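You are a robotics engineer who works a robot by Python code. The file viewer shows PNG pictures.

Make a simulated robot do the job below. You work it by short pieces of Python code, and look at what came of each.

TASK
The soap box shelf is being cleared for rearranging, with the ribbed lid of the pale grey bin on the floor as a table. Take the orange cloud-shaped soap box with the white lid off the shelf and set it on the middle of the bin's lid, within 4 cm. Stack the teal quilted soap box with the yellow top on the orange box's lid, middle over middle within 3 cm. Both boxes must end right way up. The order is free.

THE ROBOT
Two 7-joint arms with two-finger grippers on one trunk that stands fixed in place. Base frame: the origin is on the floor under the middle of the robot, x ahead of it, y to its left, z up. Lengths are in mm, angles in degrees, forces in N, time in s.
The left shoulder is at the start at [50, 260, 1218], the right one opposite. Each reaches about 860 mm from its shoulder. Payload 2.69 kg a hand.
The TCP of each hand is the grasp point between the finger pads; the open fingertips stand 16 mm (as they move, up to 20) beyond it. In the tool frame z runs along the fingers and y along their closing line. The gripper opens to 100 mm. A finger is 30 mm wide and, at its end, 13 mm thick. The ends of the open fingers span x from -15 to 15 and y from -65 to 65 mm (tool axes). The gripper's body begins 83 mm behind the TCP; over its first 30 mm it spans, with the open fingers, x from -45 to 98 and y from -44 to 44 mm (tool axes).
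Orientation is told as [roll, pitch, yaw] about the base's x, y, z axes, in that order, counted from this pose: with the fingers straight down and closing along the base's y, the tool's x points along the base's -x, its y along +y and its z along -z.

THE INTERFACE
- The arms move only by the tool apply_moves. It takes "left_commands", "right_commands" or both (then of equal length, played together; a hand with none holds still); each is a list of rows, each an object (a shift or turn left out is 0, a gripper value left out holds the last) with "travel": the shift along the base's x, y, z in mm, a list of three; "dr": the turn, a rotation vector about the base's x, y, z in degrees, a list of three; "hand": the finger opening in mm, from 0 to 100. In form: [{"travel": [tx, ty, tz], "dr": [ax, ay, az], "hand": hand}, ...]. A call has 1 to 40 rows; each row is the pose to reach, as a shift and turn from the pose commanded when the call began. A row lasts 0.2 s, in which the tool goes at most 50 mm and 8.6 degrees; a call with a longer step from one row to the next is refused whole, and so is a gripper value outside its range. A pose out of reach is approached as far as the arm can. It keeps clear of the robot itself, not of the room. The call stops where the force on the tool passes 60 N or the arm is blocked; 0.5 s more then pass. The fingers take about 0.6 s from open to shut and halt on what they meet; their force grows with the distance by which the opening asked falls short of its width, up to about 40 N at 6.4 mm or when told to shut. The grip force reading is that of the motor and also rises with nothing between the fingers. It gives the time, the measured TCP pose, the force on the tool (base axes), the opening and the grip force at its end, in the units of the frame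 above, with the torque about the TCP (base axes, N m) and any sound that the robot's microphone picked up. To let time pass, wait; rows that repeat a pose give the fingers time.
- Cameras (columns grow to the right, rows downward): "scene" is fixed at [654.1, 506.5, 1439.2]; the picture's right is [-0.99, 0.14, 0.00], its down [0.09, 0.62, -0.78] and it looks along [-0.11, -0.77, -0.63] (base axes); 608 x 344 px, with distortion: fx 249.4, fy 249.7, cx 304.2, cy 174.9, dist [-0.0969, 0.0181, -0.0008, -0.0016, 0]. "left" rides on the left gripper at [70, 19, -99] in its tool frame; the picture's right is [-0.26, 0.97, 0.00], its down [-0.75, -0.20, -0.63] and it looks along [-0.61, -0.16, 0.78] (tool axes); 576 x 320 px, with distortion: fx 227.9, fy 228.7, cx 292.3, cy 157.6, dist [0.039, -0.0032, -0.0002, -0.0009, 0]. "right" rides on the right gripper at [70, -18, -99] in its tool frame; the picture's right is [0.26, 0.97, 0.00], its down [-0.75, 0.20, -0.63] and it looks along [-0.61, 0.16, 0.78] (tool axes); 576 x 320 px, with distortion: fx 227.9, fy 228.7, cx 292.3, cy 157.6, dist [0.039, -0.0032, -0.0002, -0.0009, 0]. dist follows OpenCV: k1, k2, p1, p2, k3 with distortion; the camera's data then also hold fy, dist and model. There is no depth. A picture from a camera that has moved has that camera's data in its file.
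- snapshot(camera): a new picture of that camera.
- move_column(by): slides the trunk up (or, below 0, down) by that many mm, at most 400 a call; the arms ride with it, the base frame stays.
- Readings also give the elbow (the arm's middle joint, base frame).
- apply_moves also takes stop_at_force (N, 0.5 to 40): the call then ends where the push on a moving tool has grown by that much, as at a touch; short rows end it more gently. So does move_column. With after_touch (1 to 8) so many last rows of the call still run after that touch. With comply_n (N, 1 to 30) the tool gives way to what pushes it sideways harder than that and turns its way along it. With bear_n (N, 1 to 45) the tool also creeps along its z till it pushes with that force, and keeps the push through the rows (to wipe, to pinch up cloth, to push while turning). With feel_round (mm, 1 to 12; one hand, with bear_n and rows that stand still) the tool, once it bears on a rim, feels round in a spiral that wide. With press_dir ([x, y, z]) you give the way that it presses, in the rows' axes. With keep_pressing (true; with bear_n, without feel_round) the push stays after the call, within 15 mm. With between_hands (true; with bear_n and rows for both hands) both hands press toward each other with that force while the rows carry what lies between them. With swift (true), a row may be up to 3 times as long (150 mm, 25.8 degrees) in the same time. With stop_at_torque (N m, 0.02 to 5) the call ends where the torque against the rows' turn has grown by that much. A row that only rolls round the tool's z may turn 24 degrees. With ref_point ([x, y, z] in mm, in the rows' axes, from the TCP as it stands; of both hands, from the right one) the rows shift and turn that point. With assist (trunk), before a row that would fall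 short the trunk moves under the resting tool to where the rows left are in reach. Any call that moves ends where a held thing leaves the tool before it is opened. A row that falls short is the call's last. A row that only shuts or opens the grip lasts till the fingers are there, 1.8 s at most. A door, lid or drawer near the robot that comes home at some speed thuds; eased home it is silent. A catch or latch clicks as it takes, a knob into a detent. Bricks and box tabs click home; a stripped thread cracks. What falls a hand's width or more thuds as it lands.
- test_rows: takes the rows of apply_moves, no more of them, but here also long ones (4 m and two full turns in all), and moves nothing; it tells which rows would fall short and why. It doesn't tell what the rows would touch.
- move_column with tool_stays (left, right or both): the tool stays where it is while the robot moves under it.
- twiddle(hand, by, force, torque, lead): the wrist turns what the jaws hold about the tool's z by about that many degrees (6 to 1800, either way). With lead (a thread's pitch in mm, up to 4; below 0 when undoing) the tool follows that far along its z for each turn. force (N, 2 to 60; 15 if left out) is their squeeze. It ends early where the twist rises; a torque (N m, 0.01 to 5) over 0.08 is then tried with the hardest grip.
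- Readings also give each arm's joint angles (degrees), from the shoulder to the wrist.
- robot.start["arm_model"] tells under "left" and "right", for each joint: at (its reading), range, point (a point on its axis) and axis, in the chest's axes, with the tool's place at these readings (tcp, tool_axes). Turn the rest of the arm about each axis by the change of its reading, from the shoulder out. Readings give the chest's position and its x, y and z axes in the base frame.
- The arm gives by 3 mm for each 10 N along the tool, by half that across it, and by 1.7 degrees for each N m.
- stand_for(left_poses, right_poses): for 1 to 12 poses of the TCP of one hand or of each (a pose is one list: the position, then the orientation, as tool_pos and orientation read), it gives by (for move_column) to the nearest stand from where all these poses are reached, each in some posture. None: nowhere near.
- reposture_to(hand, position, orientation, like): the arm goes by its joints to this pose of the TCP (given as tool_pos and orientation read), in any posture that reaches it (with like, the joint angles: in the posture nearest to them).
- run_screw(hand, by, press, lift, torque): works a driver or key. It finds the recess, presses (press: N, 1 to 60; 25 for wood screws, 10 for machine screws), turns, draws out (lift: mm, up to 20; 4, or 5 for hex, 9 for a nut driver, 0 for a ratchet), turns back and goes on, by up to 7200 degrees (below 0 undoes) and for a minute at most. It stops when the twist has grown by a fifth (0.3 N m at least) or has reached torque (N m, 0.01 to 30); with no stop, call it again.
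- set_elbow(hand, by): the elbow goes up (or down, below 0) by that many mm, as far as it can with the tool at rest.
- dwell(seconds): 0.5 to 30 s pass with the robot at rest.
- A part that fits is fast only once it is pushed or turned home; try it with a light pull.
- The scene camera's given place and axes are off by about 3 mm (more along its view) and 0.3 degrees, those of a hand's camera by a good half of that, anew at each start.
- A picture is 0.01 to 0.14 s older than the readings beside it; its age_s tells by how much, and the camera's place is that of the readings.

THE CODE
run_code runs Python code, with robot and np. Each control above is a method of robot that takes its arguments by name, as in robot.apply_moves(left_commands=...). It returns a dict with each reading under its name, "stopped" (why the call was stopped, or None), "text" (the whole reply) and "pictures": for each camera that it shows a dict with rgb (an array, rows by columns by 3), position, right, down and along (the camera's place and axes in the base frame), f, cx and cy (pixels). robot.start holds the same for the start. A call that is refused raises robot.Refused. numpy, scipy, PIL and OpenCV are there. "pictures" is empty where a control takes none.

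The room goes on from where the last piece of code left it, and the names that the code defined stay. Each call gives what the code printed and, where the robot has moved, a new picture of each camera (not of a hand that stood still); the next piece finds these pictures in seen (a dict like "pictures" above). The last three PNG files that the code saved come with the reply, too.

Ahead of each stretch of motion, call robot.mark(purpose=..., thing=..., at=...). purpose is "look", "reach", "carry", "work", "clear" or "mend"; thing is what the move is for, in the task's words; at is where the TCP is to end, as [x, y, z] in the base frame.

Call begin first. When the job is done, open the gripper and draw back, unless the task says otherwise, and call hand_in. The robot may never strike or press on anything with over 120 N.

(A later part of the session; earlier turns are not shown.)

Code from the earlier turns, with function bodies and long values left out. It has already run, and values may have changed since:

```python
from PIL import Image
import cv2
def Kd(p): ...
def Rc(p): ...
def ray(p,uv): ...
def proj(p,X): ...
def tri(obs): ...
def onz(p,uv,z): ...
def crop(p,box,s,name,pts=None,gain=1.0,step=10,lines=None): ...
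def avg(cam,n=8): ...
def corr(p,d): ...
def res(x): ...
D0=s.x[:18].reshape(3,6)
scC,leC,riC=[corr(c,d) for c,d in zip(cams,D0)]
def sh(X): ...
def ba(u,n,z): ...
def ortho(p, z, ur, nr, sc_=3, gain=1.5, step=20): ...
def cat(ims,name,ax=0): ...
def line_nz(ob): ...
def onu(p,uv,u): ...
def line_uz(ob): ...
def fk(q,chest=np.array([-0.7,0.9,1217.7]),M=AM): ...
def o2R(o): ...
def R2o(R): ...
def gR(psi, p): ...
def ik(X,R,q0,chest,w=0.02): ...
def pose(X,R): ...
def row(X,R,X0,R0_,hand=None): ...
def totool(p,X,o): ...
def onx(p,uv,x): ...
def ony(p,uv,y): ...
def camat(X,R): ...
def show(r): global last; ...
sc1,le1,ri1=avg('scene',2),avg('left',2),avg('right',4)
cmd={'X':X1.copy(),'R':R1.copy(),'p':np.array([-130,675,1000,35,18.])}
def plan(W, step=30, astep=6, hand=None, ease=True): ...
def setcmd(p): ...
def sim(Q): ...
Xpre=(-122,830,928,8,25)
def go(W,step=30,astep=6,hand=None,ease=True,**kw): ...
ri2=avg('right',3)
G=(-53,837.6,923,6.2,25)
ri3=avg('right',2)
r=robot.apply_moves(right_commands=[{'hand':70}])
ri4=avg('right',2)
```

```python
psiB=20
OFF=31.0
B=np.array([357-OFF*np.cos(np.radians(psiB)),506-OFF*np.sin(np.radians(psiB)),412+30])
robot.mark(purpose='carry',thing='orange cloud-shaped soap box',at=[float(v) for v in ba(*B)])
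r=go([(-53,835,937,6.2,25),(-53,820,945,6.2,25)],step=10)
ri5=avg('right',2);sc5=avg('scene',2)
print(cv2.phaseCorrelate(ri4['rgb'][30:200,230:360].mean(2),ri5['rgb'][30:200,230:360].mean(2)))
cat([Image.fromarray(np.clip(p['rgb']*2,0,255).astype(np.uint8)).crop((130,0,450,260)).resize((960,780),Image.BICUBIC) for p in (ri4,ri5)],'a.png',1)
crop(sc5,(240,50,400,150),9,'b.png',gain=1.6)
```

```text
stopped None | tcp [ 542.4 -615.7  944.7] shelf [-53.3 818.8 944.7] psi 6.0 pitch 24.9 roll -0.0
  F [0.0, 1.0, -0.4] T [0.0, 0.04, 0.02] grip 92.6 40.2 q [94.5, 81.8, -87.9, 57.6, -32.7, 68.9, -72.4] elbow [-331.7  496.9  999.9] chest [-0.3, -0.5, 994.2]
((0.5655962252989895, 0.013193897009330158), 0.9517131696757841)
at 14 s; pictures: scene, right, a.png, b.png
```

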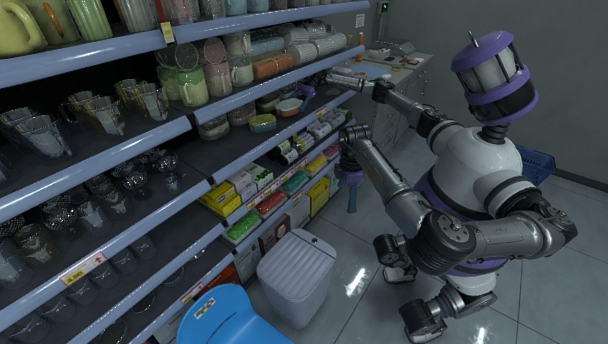

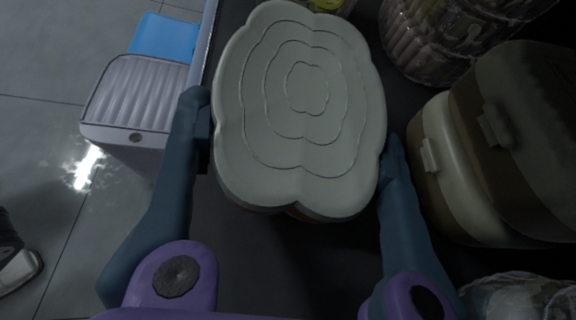

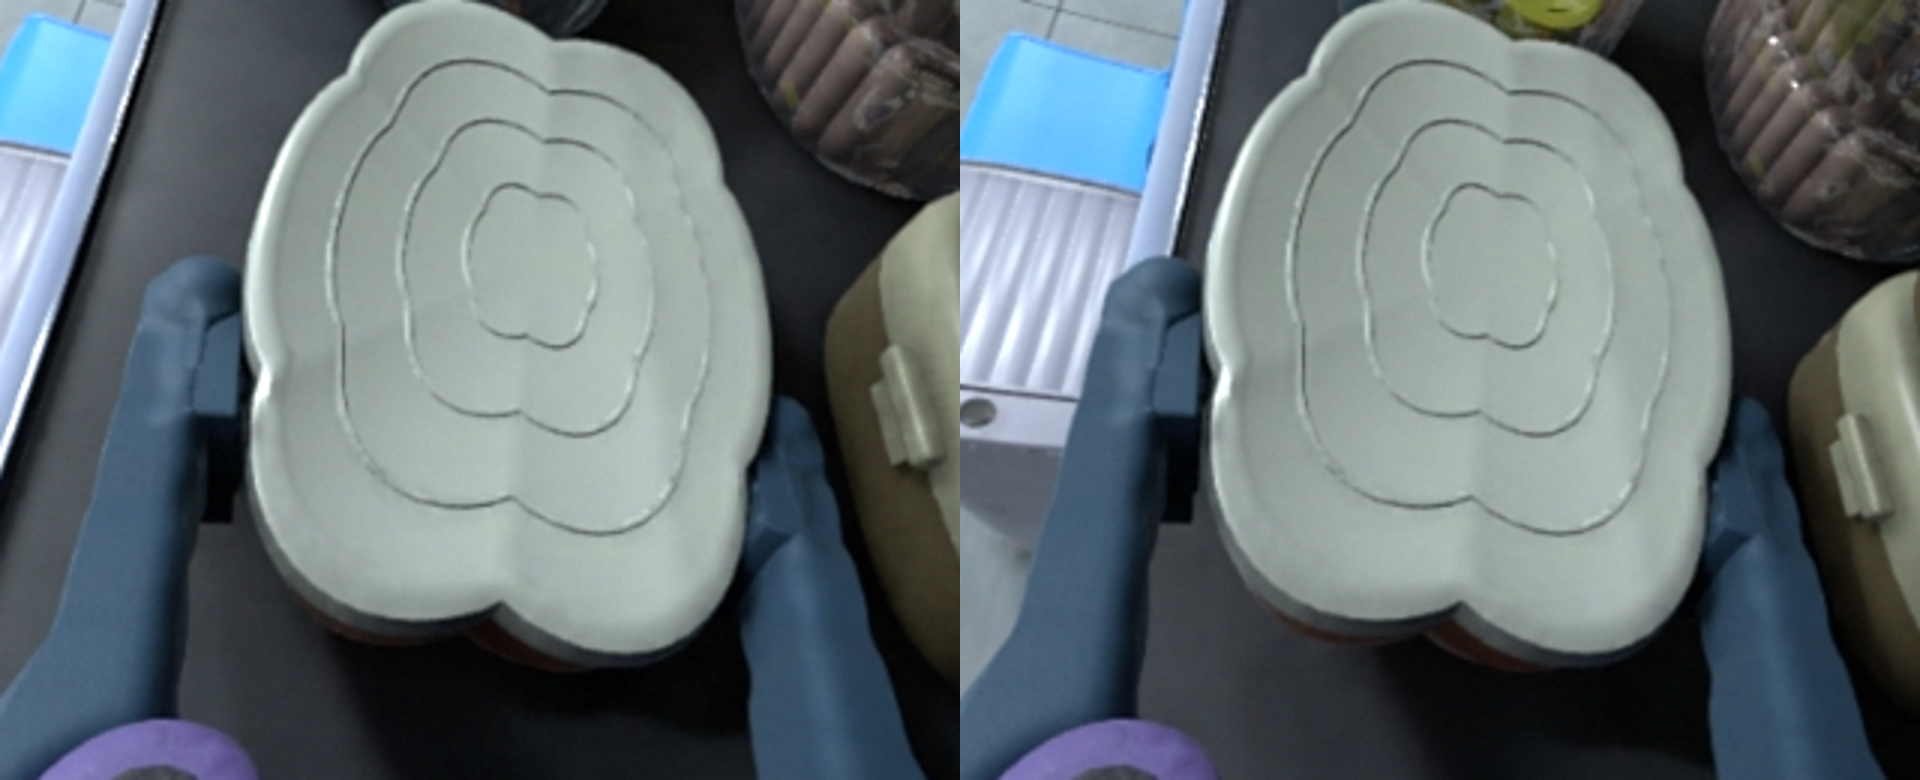

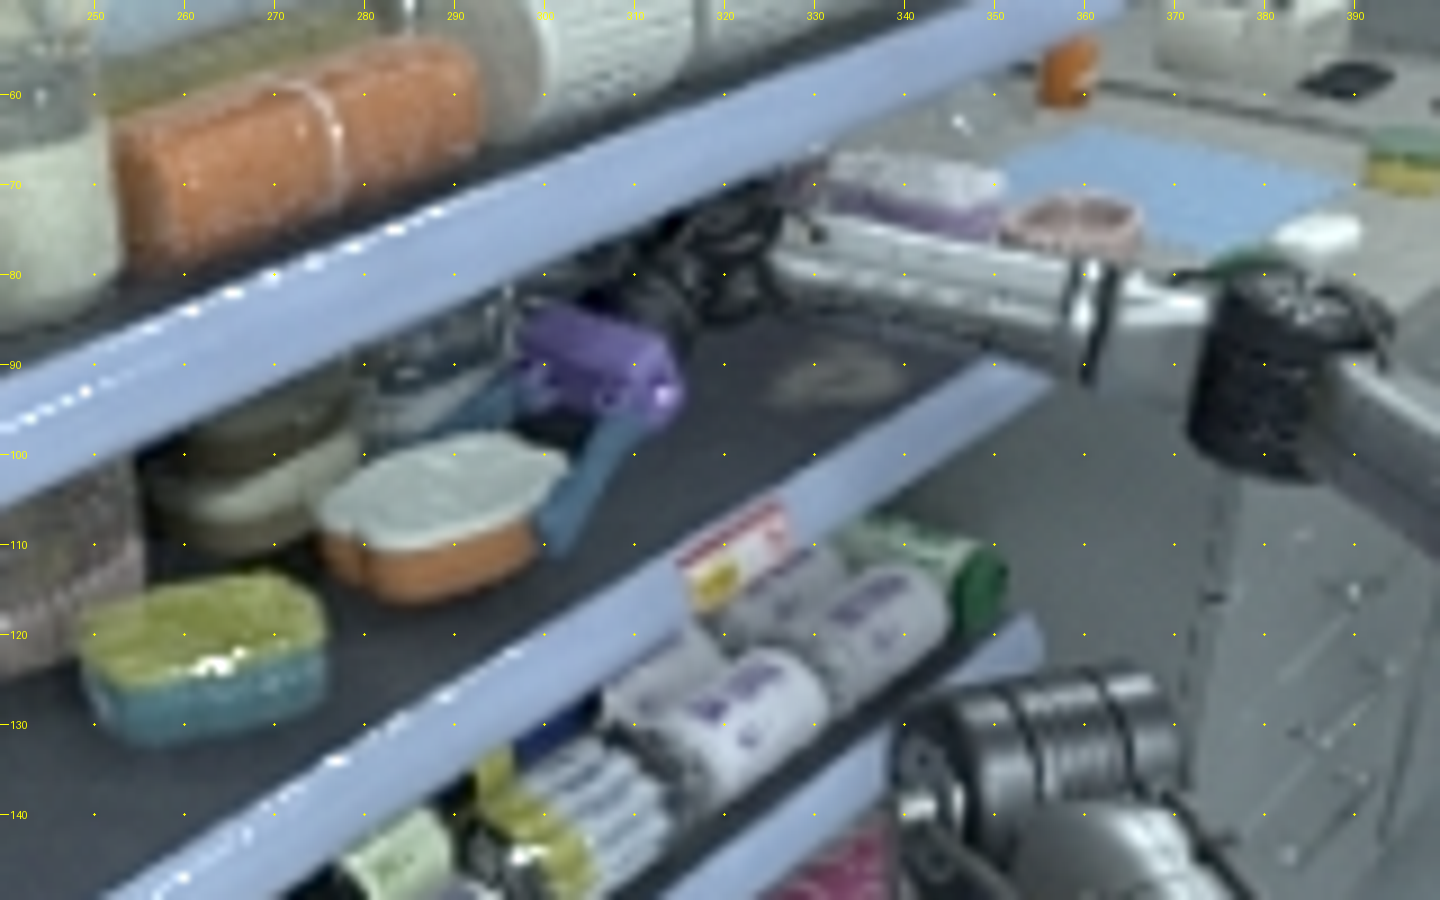

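```python
psiB=3
B=np.array([357-OFF*np.cos(np.radians(psiB)),506-OFF*np.sin(np.radians(psiB)),412+30])
Wc=[(-48,700,946,6,25),(-5,625,930,6,25),(150,560,760,5,25),(300,512,550,psiB,25),(B[0],B[1],475,psiB,25)]
rows,Q=plan(Wc,step=40)
sim(np.r_[Q,[[B[0],B[1],B[2]-5,psiB,25]]])
print(len(rows),np.linalg.norm(np.diff(Q[:,:3],axis=0),axis=1).max())
print(robot.test_rows(right_commands=rows+[row(ba(B[0],B[1],B[2]-8),gR(psiB,25),cmd['X'],cmd['R'])])['text'])
```

```text
[-52.9 801.1 945.4   6.2  25. ] [ 94.6  85.5 -87.9  64.8 -33.4  65.9 -70.2] 0.1 w [-237.6  781.3 1032. ] e [-349.1  482.6  998.6]
[-52.5 779.1 945.7   6.1  25. ] [ 94.7  89.4 -87.9  72.2 -34.3  63.2 -67.9] 0.1 w [-237.2  759.4 1032.3] e [-366.7  468.3  996.9]
[-51.6 754.5 945.9   6.1  25. ] [ 94.7  93.4 -87.7  79.7 -35.4  60.4 -65.5] 0.1 w [-236.3  735.  1032.5] e [-383.4  452.6  995. ]
[-50.1 728.  946.    6.   25. ] [ 94.6  97.3 -87.4  87.2 -36.6  57.8 -62.9] 0.1 w [-234.9  708.6 1032.6] e [-399.   436.   993.3]
[-48.  700.1 946.    6.   25. ] [ 94.4 101.2 -87.   94.5 -37.8  55.2 -60.2] 0.0 w [-232.8  680.8 1032.6] e [-412.9  418.7  991.8]
[-38.1 669.  943.2   6.   25. ] [ 93.8 104.5 -86.8 102.5 -39.5  51.2 -57. ] 0.1 w [-222.9  649.7 1029.8] e [-424.1  403.1  991.1]
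[-18.2 638.5 935.8   6.   25. ] [ 92.6 106.3 -87.  110.2 -42.   45.8 -53.2] 0.1 w [-203.   619.2 1022.4] e [-429.6  394.5  991.9]
[  2.6 619.1 925.7   6.   25. ] [ 91.1 106.  -87.6 115.1 -44.7  40.6 -50.1] 0.0 w [-182.2  599.8 1012.4] e [-428.8  395.8  993.6]
[ 25.  605.2 908.3   5.9  25. ] [ 89.2 104.4 -89.2 118.4 -47.4  34.8 -48.1] 0.0 w [-159.9  586.1  995. ] e [-423.6  403.8  995.3]
[ 49.8 593.6 883.4   5.8  25. ] [ 86.7 101.4 -91.7 120.6 -50.6  28.1 -46.5] 0.1 w [-135.1  574.9  970. ] e [-413.5  418.   996.3]
[ 76.2 583.7 852.9   5.6  25. ] [ 83.5  96.9 -94.4 121.4 -54.6  20.8 -44.9] 0.1 w [-108.8  565.7  939.6] e [-397.5  437.7  994.9]
[103.1 575.1 819.5   5.4  25. ] [ 80.4  91.4 -97.3 120.7 -59.8  13.6 -42. ] 0.2 w [-82.  557.8 906.1] e [-375.7  460.1  989.8]
[129.4 566.9 786.    5.2  25. ] [  79.2   85.3 -101.8  118.8  -67.8    7.   -35.9] 0.5 w [-55.9 550.7 872.4] e [-349.5  482.   981.5]
[154.  558.6 755.    5.   25. ] [  89.    78.2 -117.8  116.1  -65.1   -1.   -38.3] 1.4 w [-31.7 543.8 840.9] e [-316.2  504.4  983.4]
[178.3 550.1 725.6   4.7  25. ] [  88.4   71.  -122.5  113.1  -61.1   -7.8  -41.4] 0.2 w [ -7.  535.3 812.2] e [-279.8  522.6  980.1]
[202.3 542.1 696.4   4.3  25. ] [  84.1   64.4 -122.2  109.1  -61.2  -12.5  -40.9] 0.0 w [ 17.1 528.2 783.1] e [-245.2  534.4  967.4]
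[225.4 534.7 667.5   3.9  25. ] [  79.6   58.3 -121.2  104.3  -62.3  -15.8  -39.5] 0.1 w [ 40.1 522.  754.2] e [-213.   540.5  950.3]
[246.8 528.1 639.1   3.6  25. ] [  75.4   52.7 -119.8   99.   -64.2  -17.9  -37.4] 0.1 w [ 61.4 516.5 725.8] e [-184.   541.7  930.6]
[265.9 522.3 611.4   3.3  25. ] [  71.4   47.6 -118.5   93.3  -67.   -19.4  -34.6] 0.1 w [ 80.4 511.6 698.1] e [-158.7  538.7  910. ]
[282.3 517.3 584.7   3.1  25. ] [  67.8   43.  -117.5   87.3  -70.6  -20.4  -30.9] 0.1 w [ 96.7 507.2 671.4] e [-136.4  532.5  890. ]
[295.7 513.3 559.1   3.   25. ] [  64.8   38.6 -117.    81.3  -74.6  -21.5  -26.5] 0.1 w [110.2 503.5 645.9] e [-116.7  524.3  871.5]
[306.3 510.1 535.    3.   25. ] [  62.3   34.6 -117.2   75.2  -78.8  -22.8  -21.6] 0.1 w [120.8 500.3 621.8] e [-98.6 514.7 855.1]
[314.7 507.6 512.4   3.   25. ] [  60.2   30.6 -118.1   69.1  -82.8  -24.3  -16.3] 0.1 w [129.1 497.9 599.1] e [-81.8 503.9 840.5]
[321.1 505.8 492.1   3.   25. ] [  58.4   27.  -119.4   63.1  -86.3  -25.9  -11.1] 0.1 w [135.6 496.  578.8] e [-66.7 492.4 827.6]
[326.  504.4 475.    3.   25. ] [  56.8   23.7 -120.8   57.5  -89.1  -27.4   -6.4] 0.1 w [140.5 494.6 561.7] e [-53.7 480.9 816.4]
[326.  504.4 437.    3.   25. ] [  52.7   17.  -125.1   44.2  -94.7  -31.8    4.6] 0.3 w [140.5 494.5 523.9] e [-31.9 451.7 790.8]
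25 43.74896536078944
every row is in reach
at 14 s; pictures: scene
```

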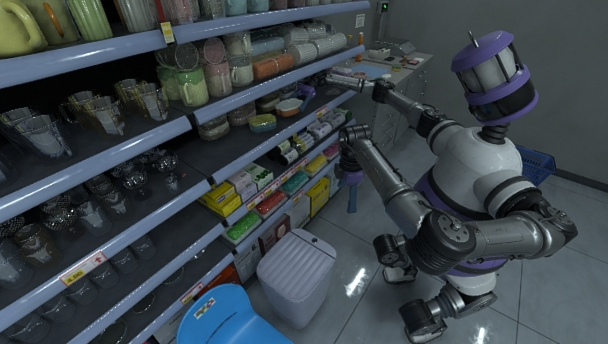

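```python
r=go(Wc,step=40)
ri6,le6,sc6=avg('right',2),avg('left',2),avg('scene',2)
print(cv2.phaseCorrelate(ri4['rgb'][30:200,230:360].mean(2),ri6['rgb'][30:200,230:360].mean(2)))
crop(ri6,(0,0,576,320),3,'a.png',gain=1.5,step=20)
crop(le6,(150,0,370,160),6,'b.png',gain=1.5)
cat([ortho(p,412,(130,550),(320,690),1.5) for p in (corr(sc6,D0[0]),corr(le6,D0[1]),ri6)],'c.png',1)
```

```text
stopped None | tcp [ 587.4 -124.4  476.4] shelf [326.5 503.9 476.4] psi 3.0 pitch 24.8 roll -0.1
  F [-0.2, 0.2, -1.2] T [-0.03, -0.01, -0.03] grip 92.6 39.7 q [56.2, 24.4, -118.8, 58.2, -89.9, -26.6, -7.1] elbow [-57.1 482.6 814.5] chest [-0.2, -0.5, 994.3]
((0.39494973900617936, 0.03799109157442615), 0.8426002688472671)
at 19 s; pictures: scene, right, a.png, b.png, c.png
```

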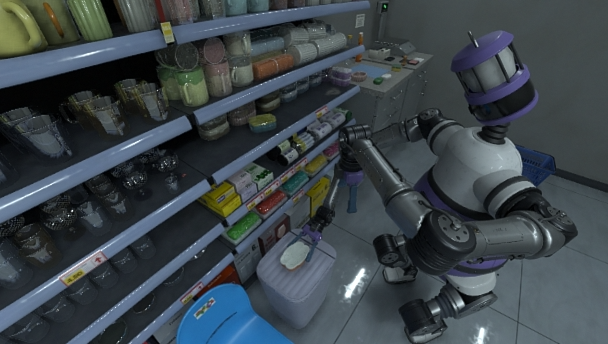

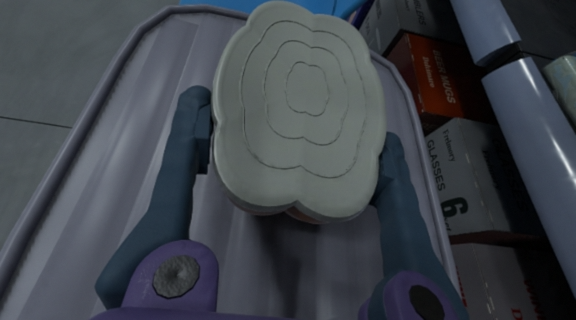

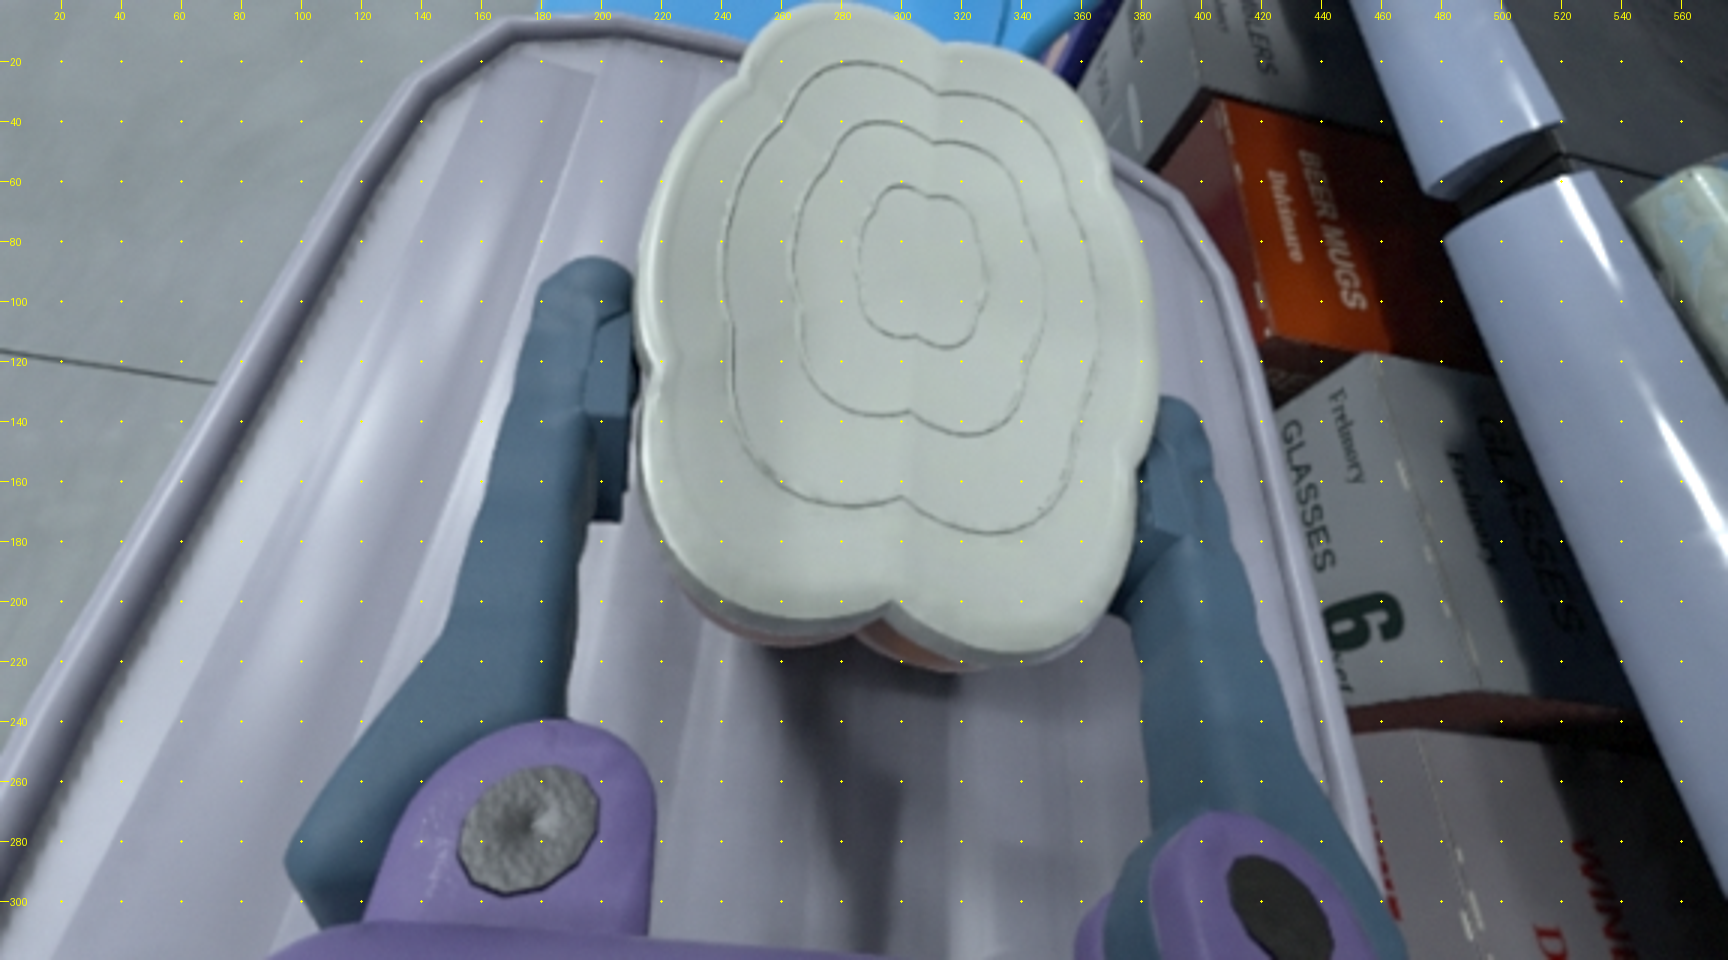

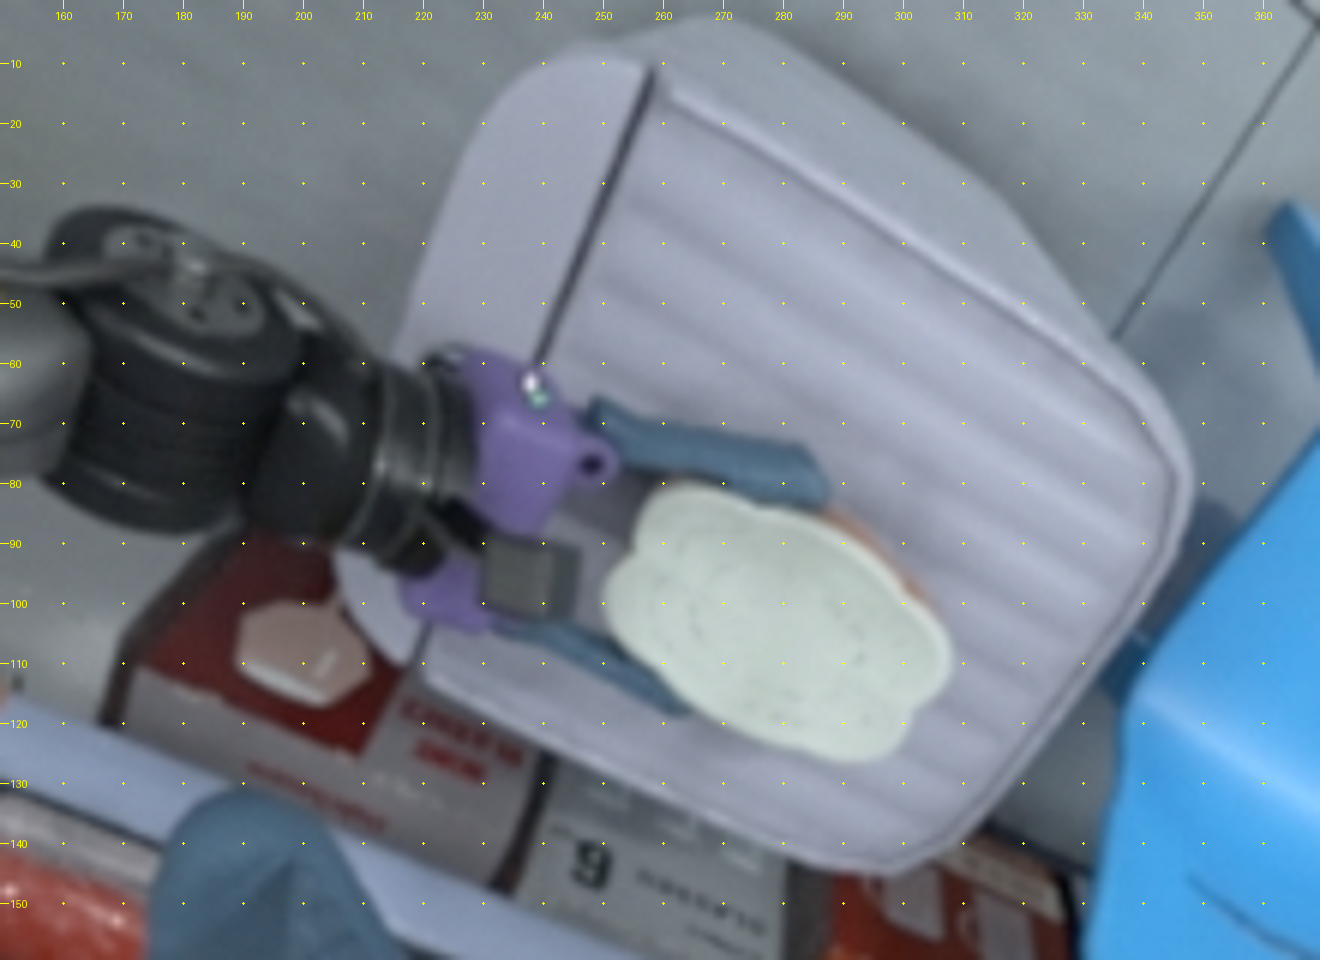

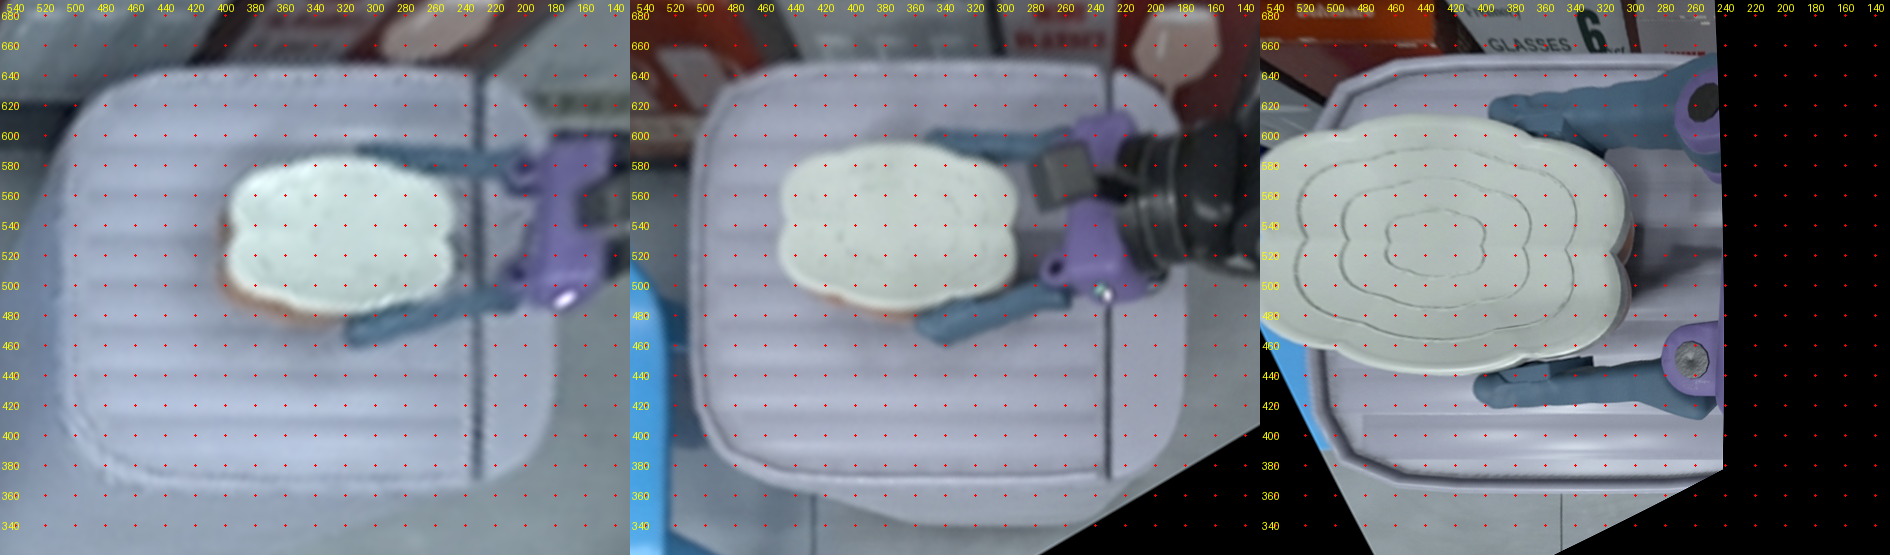

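```python
zs=list(np.arange(5,25,5))+list(np.arange(22.5,48,2.5))
r=robot.apply_moves(right_commands=[{'travel':[0,0,-float(z)]} for z in zs],stop_at_force=3);show(r);print(r['text'])
ri7=avg('right',2);le7=avg('left',2)
print(cv2.phaseCorrelate(ri4['rgb'][30:200,230:360].mean(2),ri7['rgb'][30:200,230:360].mean(2)))
crop(ri7,(0,0,576,320),3,'a.png',gain=1.5,step=20)
crop(le7,(150,0,370,160),6,'b.png',gain=1.5)
```

```text
stopped stopped in row 10 (right hand): the force on the tool changed by as much as was asked; the commanded pose now lies on the row's line, as far along as the tool got | tcp [ 587.4 -125.2  446.5] shelf [325.9 504.5 446.5] psi 3.0 pitch 24.8 roll -0.1
  F [-0.3, 0.2, 1.0] T [0.02, -0.07, 0.02] grip 92.6 40.5 q [53.1, 19.6, -121.6, 48.3, -95.2, -30.1, 1.5] elbow [-41.7 459.5 795.6] chest [-0.3, -0.5, 994.2]
clock: 21.6
left_tool_pos: [444.0, -29.4, 896.2]
left_orientation: [0.0, 0.1, 0.0]
left_ft_force: [-0.2, -0.9, -0.4]
left_ft_torque: [0.03, 0.02, 0.02]
left_grip_width: 99.7
left_grip_force: 0.0
left_joint angles: [101.5, 7.2, -85.4, 86.7, 101.1, -96.6, 80.6]
left_elbow: [371.5, 283.8, 1057.7]
right_tool_pos: [587.4, -125.2, 446.5]
right_orientation: [-0.3, 65.2, -138.2]
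right_ft_force: [-0.3, 0.2, 1.0]
right_ft_torque: [0.02, -0.07, 0.02]
right_grip_width: 92.6
right_grip_force: 40.5
right_joint angles: [53.1, 19.6, -121.6, 48.3, -95.2, -30.1, 1.5]
right_elbow: [296.1, -353.9, 795.6]
right joints allow a turn about the tool's z of: [170.0, -180.0]
trunk travel left (down, up): [-51.0, 271.0]
chest position: [-0.3, -0.5, 994.2]
chest axes: [[1.0, 0.0, 0.0001], [0.0, 1.0, 0.0], [-0.0001, 0.0, 1.0]]
stopped in row 10 (right hand): the force on the tool changed by as much as was asked; the commanded pose now lies on the row's line, as far along as the tool got
((0.3594904200731861, -0.043772133838459126), 0.8392784109394916)
at 22 s; pictures: scene, right, a.png, b.png
```

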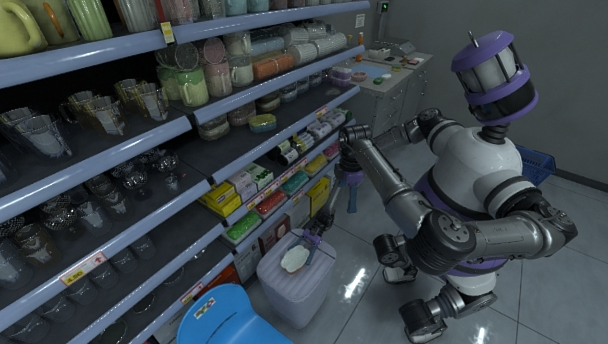

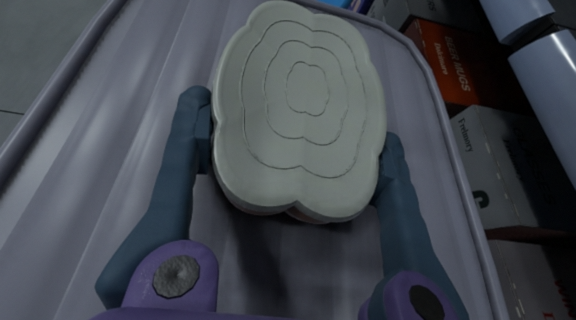

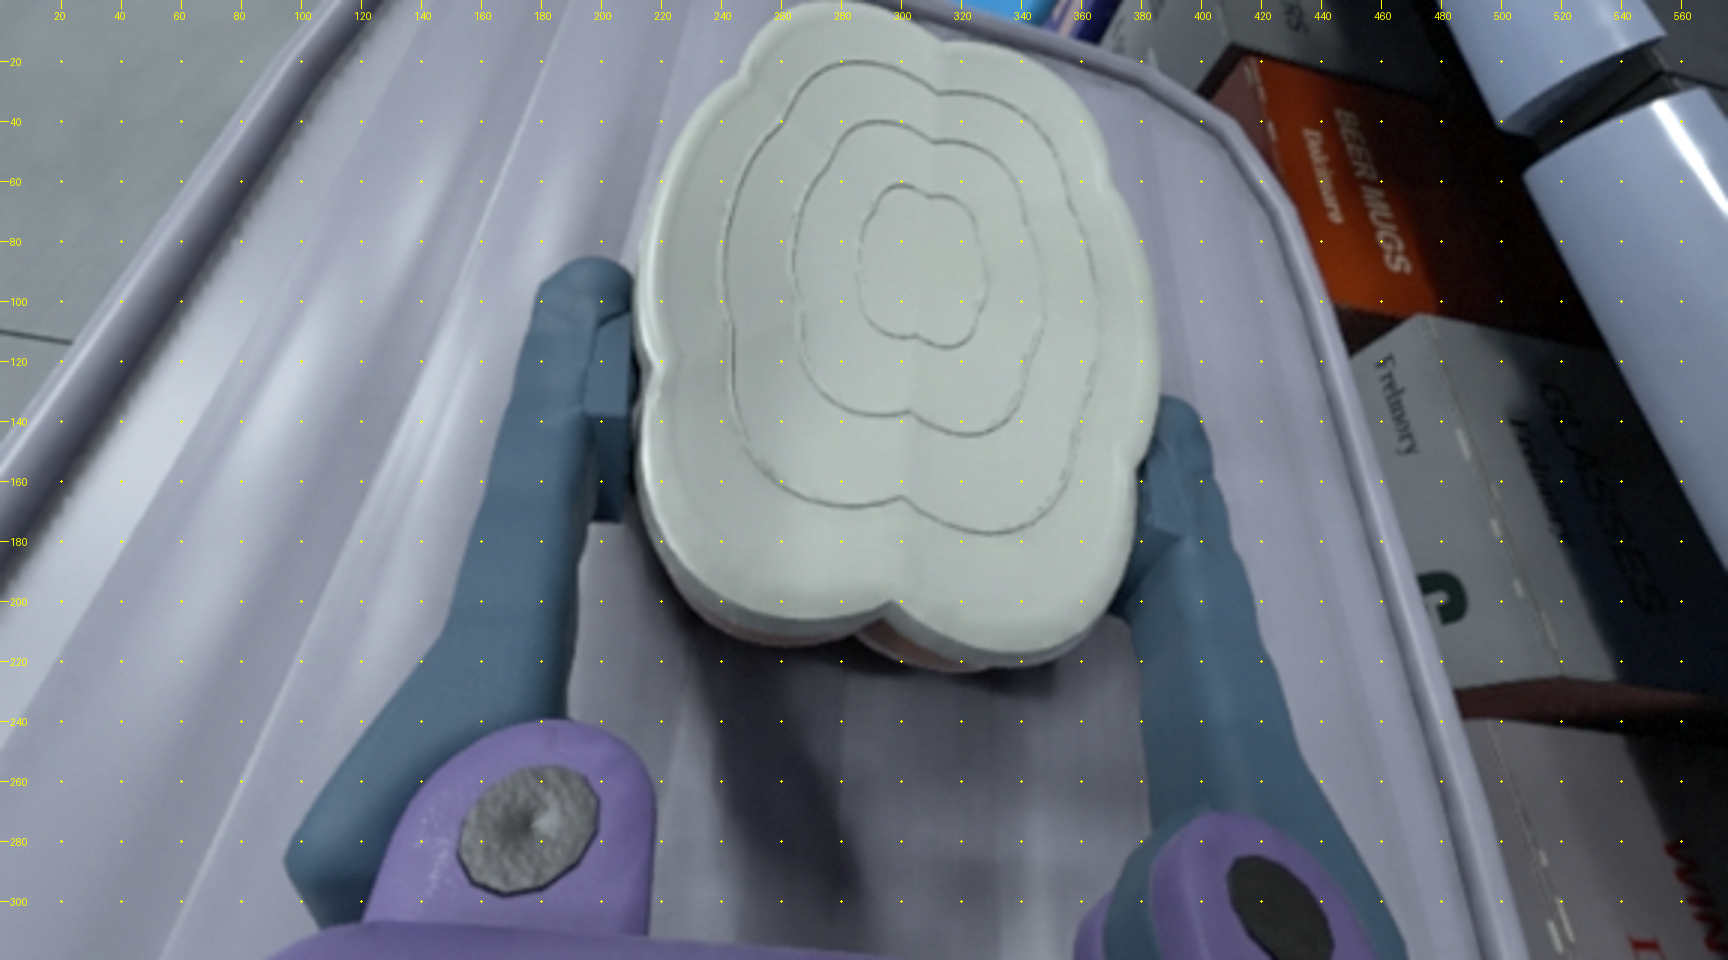

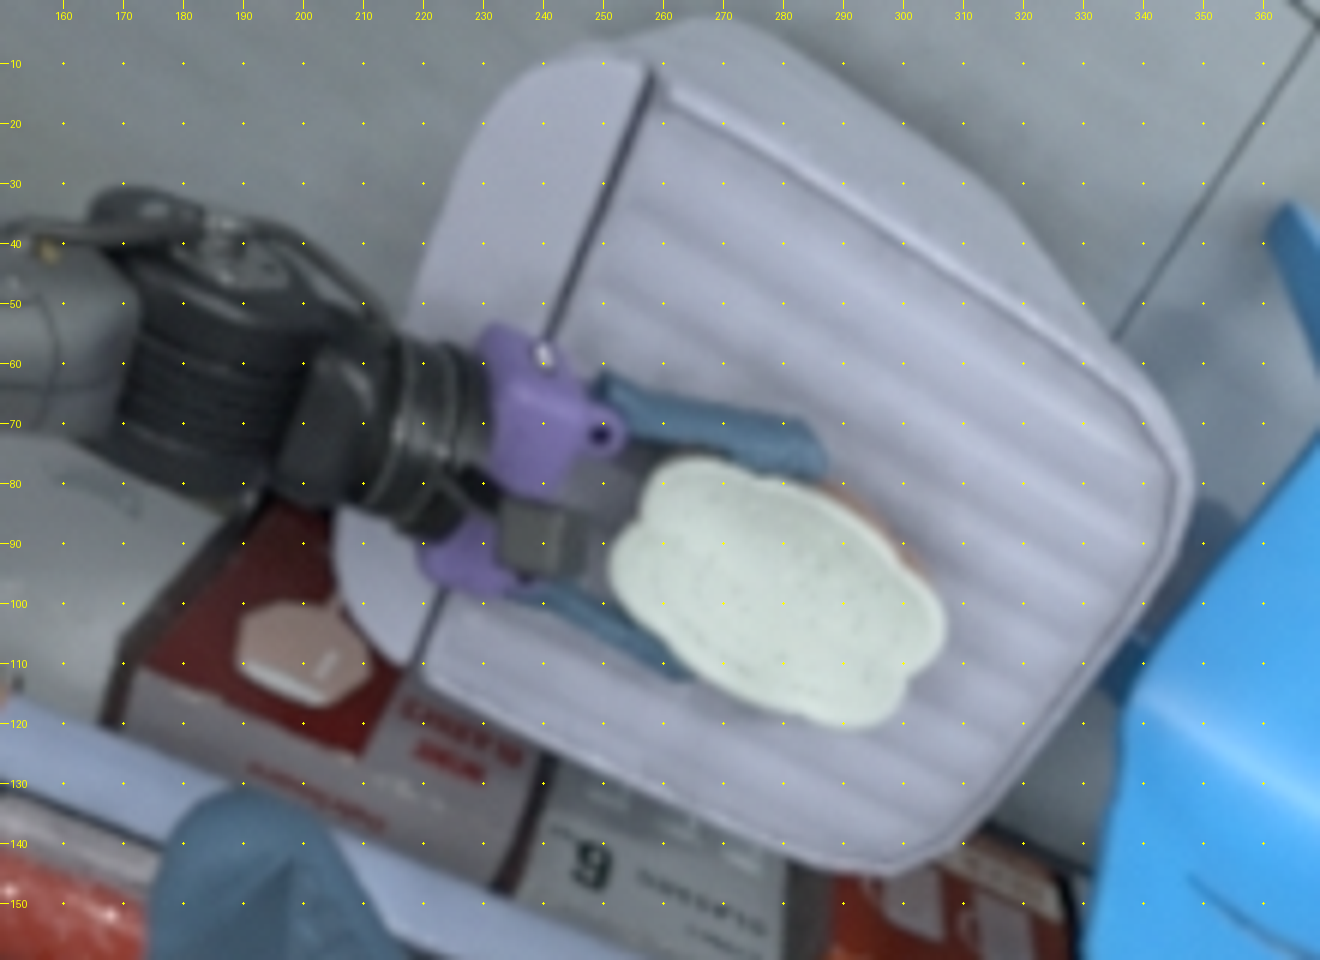

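```python
setcmd((B[0],B[1],446.3,psiB,25))
C=(262,501,490,psiB,25)
robot.mark(purpose='clear',thing='orange cloud-shaped soap box',at=[float(v) for v in ba(*C[:3])])
rows,Q=plan([(295,502.8,459,psiB,25),C],step=20,hand=100)
r=robot.apply_moves(right_commands=[{'hand':100}]+rows);setcmd(Q[-1]);show(r)
ri8,le8,sc8=avg('right',2),avg('left',2),avg('scene',2)
cat([ortho(p,460,(250,470),(420,600),2.8) for p in (corr(sc8,D0[0]),corr(le8,D0[1]),ri8)],'c.png',1)
Wt=[(120,548,720,10,25),(-5,625,925,20,24),(12,720,942,26,23),(54,798,940,28,23)]
rows,Q=plan(Wt,step=42);sim(Q);print(np.linalg.norm(np.diff(Q[:,:3],axis=0),axis=1).max(),robot.test_rows(right_commands=rows)['text'])
```

```text
stopped None | tcp [ 538.5 -167.7  491.4] shelf [261.3 499.8 491.4] psi 3.1 pitch 24.8 roll -0.1
  F [0.5, 0.2, -0.5] T [0.03, -0.01, -0.01] grip 99.9 0.2 q [55.5, 36.3, -116.9, 72.9, -87.1, -27.9, -17.1] elbow [-122.4  502.6  827. ] chest [-0.1, -0.5, 994.3]
[252.3 503.  505.6   3.3  25. ] [  56.8   39.5 -116.6   77.5  -85.   -26.9  -20.4] 0.1 w [ 66.8 492.3 592.2] e [-134.4  511.8  841. ]
[240.5 505.7 524.6   3.8  25. ] [  58.3   43.3 -116.3   82.9  -82.   -26.   -24.4] 0.1 w [ 55.1 493.5 611.2] e [-152.2  518.8  854.4]
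[226.9 509.2 546.6   4.4  25. ] [  60.4   47.7 -116.3   88.6  -78.7  -25.1  -28.4] 0.1 w [ 41.6 495.2 633.2] e [-172.2  524.8  870.2]
[211.7 513.5 571.2   5.   25. ] [  62.9   52.4 -116.7   94.5  -75.3  -24.1  -32.2] 0.1 w [ 26.6 497.4 657.8] e [-194.3  529.   888.1]
[195.  518.8 598.1   5.8  25. ] [  65.9   57.5 -117.3  100.3  -72.1  -22.7  -35.7] 0.1 w [ 10.2 500.1 684.7] e [-218.5  530.6  907.4]
[177.2 525.  627.    6.7  25. ] [  69.3   63.  -117.9  105.8  -69.1  -20.8  -38.9] 0.1 w [ -7.3 503.4 713.5] e [-245.1  528.4  927.2]
[158.5 532.1 657.3   7.7  25. ] [  73.3   69.  -118.6  111.   -65.9  -18.1  -42. ] 0.1 w [-25.6 507.2 743.9] e [-273.9  521.7  946.3]
[139.1 539.9 688.9   8.9  25. ] [  77.8   75.3 -119.2  115.7  -62.   -14.4  -45.6] 0.1 w [-44.6 511.4 775.5] e [-304.2  509.7  963.6]
[119.1 548.4 721.4  10.1  25. ] [  84.    81.8 -120.7  119.7  -55.3   -9.8  -51.6] 0.3 w [-64.  516.2 807.7] e [-334.9  492.3  977.5]
[ 96.1 557.1 757.5  11.4  25. ] [  89.5   89.5 -120.4  123.2  -34.8   -3.6  -71.6] 2.8 w [-87.4 521.5 840.9] e [-368.9  466.1  984. ]
[ 69.9 566.4 797.3  12.8  24.9] [ 48.3  97.5 -74.7 126.3 -36.5   0.6 -65.6] 3.4 w [-114.   526.4  880.5] e [-392.9  441.8 1014.1]
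[ 43.7 576.7 837.   14.3  24.7] [ 47.2 105.  -68.7 128.2 -34.9   4.9 -61.6] 0.1 w [-136.9  530.8  922.6] e [-409.9  416.1 1045.5]
[ 20.7 588.6 873.1  15.9  24.5] [ 51.  110.7 -67.3 128.1 -31.9  10.2 -60.1] 0.0 w [-158.7  537.5  958.2] e [-423.7  390.4 1062.8]
[  3.8 602.6 902.1  17.6  24.3] [ 52.3 114.2 -64.4 126.6 -30.2  14.3 -57.9] 0.0 w [-174.2  546.1  986.4] e [-430.3  374.1 1073.8]
[ -4.4 619.1 921.2  19.4  24.1] [ 51.1 115.3 -60.8 124.3 -29.8  16.3 -55.5] 0.0 w [-181.   556.9 1004.8] e [-430.4  370.3 1080.6]
[ -3.5 642.3 931.2  21.5  23.8] [ 47.2 114.  -55.9 120.7 -30.8  16.3 -52.4] 0.1 w [-178.2  573.7 1013.7] e [-424.   380.  1083.7]
[  2.4 678.2 938.5  23.9  23.3] [ 40.2 110.8 -48.3 114.8 -33.5  16.3 -48.2] 0.1 w [-169.9  602.  1019.4] e [-411.5  400.6 1081.8]
[ 10.1 713.  941.9  25.7  23. ] [ 31.9 107.  -39.2 108.4 -37.8  17.3 -43.8] 0.2 w [-160.   631.1 1021.9] e [-397.7  422.3 1074.1]
[ 19.1 740.  942.   26.7  23. ] [ 22.9 103.1 -28.8 102.8 -43.5  19.2 -39.1] 0.2 w [-149.7  655.2 1021.9] e [-385.1  441.1 1061.2]
[ 30.8 763.1 941.7  27.4  23. ] [  6.7 100.2 -11.3  97.7 -47.6  20.7 -36. ] 0.4 w [-137.1  676.  1021.6] e [-370.6  458.3 1050.8]
[ 43.  782.5 941.   27.8  23. ] [-13.3 102.3   6.3  93.1 -40.7  19.6 -41. ] 0.4 w [-124.   694.  1021.2] e [-351.9  471.9 1060.4]
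[ 54. 798. 940.  28.  23.] [-25.6 104.6  16.8  88.9 -34.5  19.3 -46. ] 0.2 w [-112.6  709.2 1020.2] e [-335.2  483.  1066.1]
48.742174687826584 every row is in reach
at 24 s; pictures: scene, right, c.png
```

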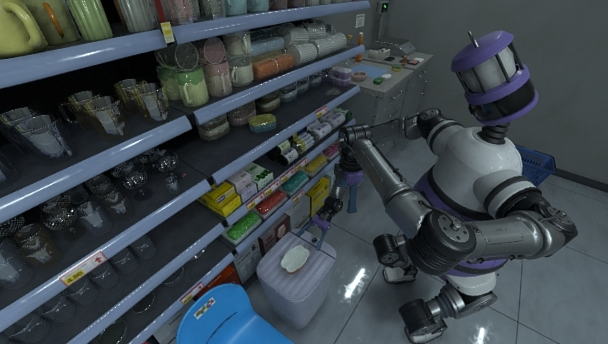

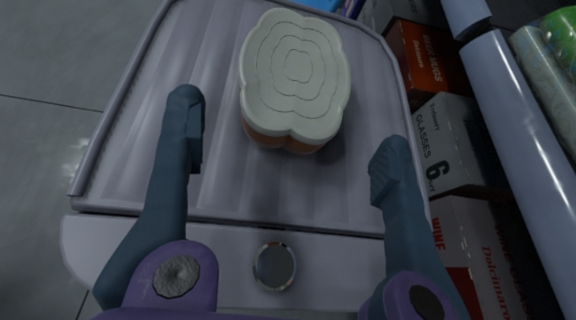

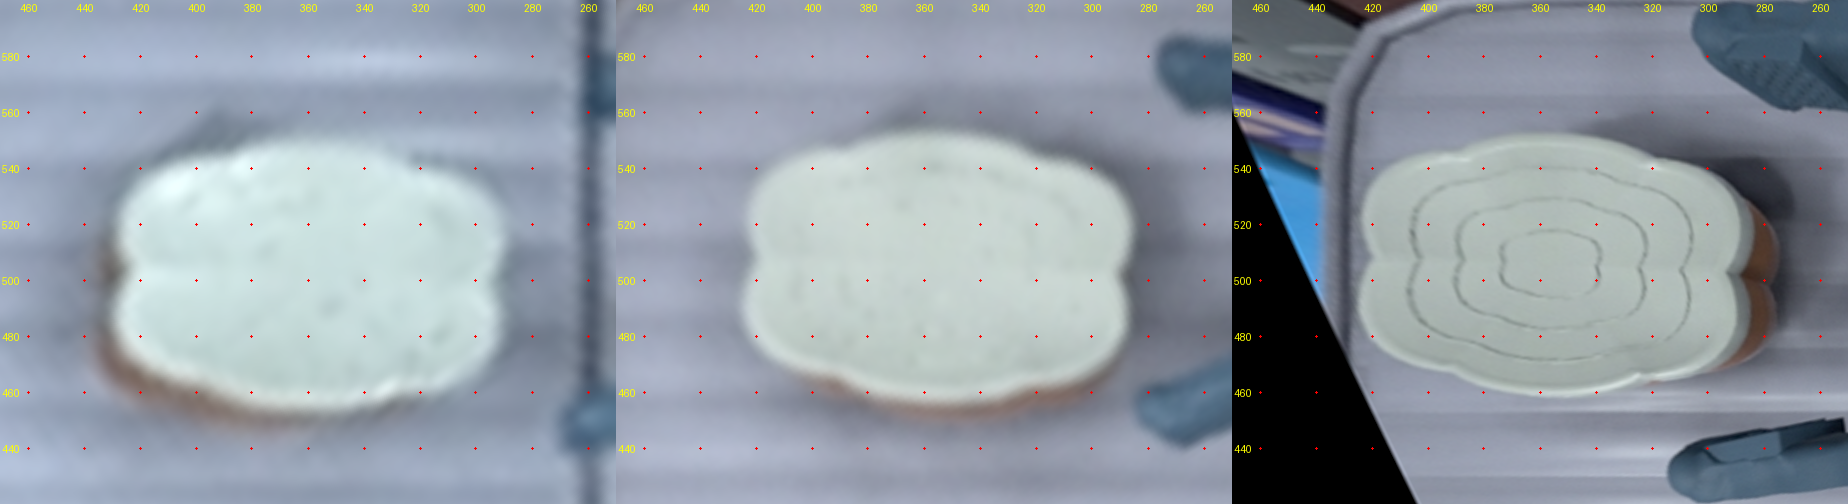

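```python
Wt=[(145,562,760,3,25),(10,630,925,8,24),(16,722,942,21,23),(54,798,940,28,23)]
rows,Q=plan(Wt,step=41);sim(Q);print(np.linalg.norm(np.diff(Q[:,:3],axis=0),axis=1).max(),robot.test_rows(right_commands=rows)['text'])
```

```text
[257.  503.7 507.8   3.   25. ] [  57.2   39.  -116.6   77.2  -85.4  -26.4  -19.7] 0.1 w [ 71.5 494.1 594.4] e [-131.4  512.2  842.1]
[250.5 507.2 529.3   3.   25. ] [  59.3   42.5 -116.3   82.1  -83.   -24.8  -22.8] 0.1 w [ 64.9 497.6 615.9] e [-145.8  519.7  856.5]
[242.3 511.5 553.8   3.   25. ] [  61.9   46.3 -116.2   87.4  -80.4  -23.1  -25.9] 0.1 w [ 56.8 502.  640.4] e [-162.5  526.5  873.1]
[232.5 516.8 580.9   3.   25. ] [  64.9   50.5 -116.3   92.7  -77.8  -21.2  -28.7] 0.1 w [ 46.9 507.2 667.5] e [-181.2  531.8  891.5]
[220.8 522.8 610.1   3.   25. ] [  68.3   55.  -116.5   97.8  -75.8  -18.8  -30.9] 0.1 w [ 35.3 513.2 696.6] e [-202.3  534.7  910.9]
[207.5 529.8 640.7   3.   25. ] [  72.    60.  -116.6  102.7  -74.5  -15.7  -32.1] 0.1 w [ 22.  520.1 727.3] e [-226.   534.3  930. ]
[192.6 537.5 672.4   3.   25. ] [  75.5   65.3 -116.1  107.1  -74.5  -11.8  -32. ] 0.0 w [  7.  527.8 759. ] e [-252.4  529.8  947.3]
[176.1 546.  704.6   3.   25. ] [  77.9   71.  -113.6  110.9  -77.3   -6.6  -29.2] 0.2 w [ -9.3 536.1 791.3] e [-281.3  520.4  960.3]
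[158.4 555.1 736.9   3.   25. ] [  70.7   77.3 -100.   114.3  -73.7    1.2  -33.6] 1.6 w [-26.4 543.8 824.4] e [-313.9  504.   960.6]
[139.2 564.7 769.1   3.   25. ] [ 66.9  82.5 -91.  116.4 -60.2   7.4 -45.9] 0.9 w [-45.8 554.2 856.3] e [-338.7  489.1  969.5]
[112.6 574.  803.9   3.3  24.9] [ 68.9  88.7 -88.1 118.4 -51.6  13.1 -52.1] 0.3 w [-72.8 563.2 890.5] e [-364.6  469.9  985.1]
[ 81.  583.5 839.5   3.9  24.8] [ 72.3  95.3 -86.3 119.7 -45.9  19.3 -55. ] 0.1 w [-104.7  570.9  925.5] e [-390.4  445.4  998.9]
[ 50.1 594.1 872.5   4.8  24.6] [ 75.2 101.  -84.  119.6 -42.2  25.8 -55.9] 0.0 w [-135.7  578.6  957.9] e [-410.6  421.3 1007.3]
[ 25.4 606.7 900.    5.9  24.4] [ 77.3 104.5 -81.5 118.1 -40.2  31.2 -55.4] 0.0 w [-160.3  587.4  984.5] e [-422.4  404.7 1011.2]
[ 11.7 621.8 919.3   7.3  24.1] [ 78.2 105.5 -79.1 115.7 -39.8  34.6 -54. ] 0.0 w [-173.9  598.1 1003. ] e [-425.7  399.8 1012.1]
[ 10.3 642.7 930.    9.5  23.8] [ 78.  104.1 -77.1 112.7 -41.4  35.2 -51.1] 0.0 w [-174.7  611.6 1012.7] e [-421.1  406.6 1011.4]
[ 12.1 677.4 937.8  14.8  23.3] [ 76.7 101.4 -74.6 108.7 -46.5  33.1 -44.7] 0.1 w [-170.   629.4 1018.9] e [-412.   419.3 1010.1]
[ 15.  712.6 941.7  19.9  23. ] [ 75.6  98.1 -72.6 104.3 -52.8  31.3 -37.9] 0.1 w [-162.6  648.5 1021.9] e [-400.3  434.  1006.9]
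[ 20.1 739.8 942.   22.9  23. ] [ 75.3  94.7 -71.7 100.1 -57.6  30.9 -33.5] 0.1 w [-153.7  666.4 1022. ] e [-387.7  448.1 1002.4]
[ 30.7 763.  941.7  25.2  23. ] [ 75.6  90.8 -71.2  96.1 -62.4  30.9 -29.3] 0.1 w [-140.1  682.7 1021.8] e [-372.5  463.1  997.1]
[ 42.9 782.4 941.   26.9  23. ] [ 76.3  87.1 -71.1  92.3 -66.4  31.  -26.2] 0.1 w [-125.5  697.2 1021.1] e [-356.6  476.8  992.2]
[ 54. 798. 940.  28.  23.] [ 76.9  83.9 -71.2  88.8 -69.1  31.3 -24.4] 0.0 w [-112.7  709.5 1020.1] e [-342.1  487.7  988.4]
48.56475593436257 every row is in reach
at 24 s; pictures: scene
```

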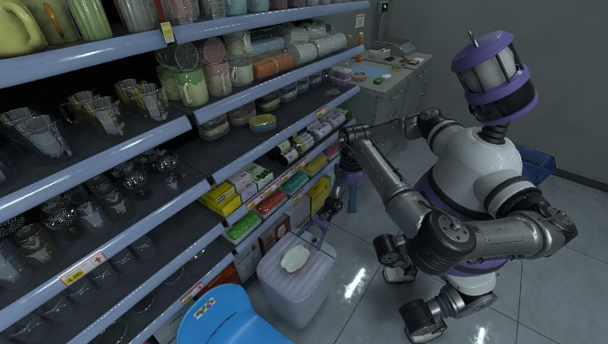

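```python
robot.mark(purpose='reach',thing='teal quilted soap box',at=[float(v) for v in ba(*Wt[-1][:3])])
r=go(Wt,step=41)
ri9=avg('right',3)
crop(ri9,(130,0,450,240),5,'a.png',gain=2)
cat([ortho(p,937,(30,230),(750,930),4.5,gain=2,step=10) for p in (ri9,riC)],'b.png',1)
```

```text
stopped None | tcp [ 604.2 -524.7  941.2] shelf [ 54.8 798.3 941.2] psi 28.0 pitch 23.1 roll -0.1
  F [-0.4, 0.4, 0.2] T [0.03, -0.01, 0.0] grip 99.9 0.0 q [-24.4, 105.8, 14.5, 88.6, -30.0, 19.0, -49.3] elbow [-333.3  483.4 1070.3] chest [-0.4, -0.5, 994.3]
at 29 s; pictures: scene, right, a.png, b.png
```

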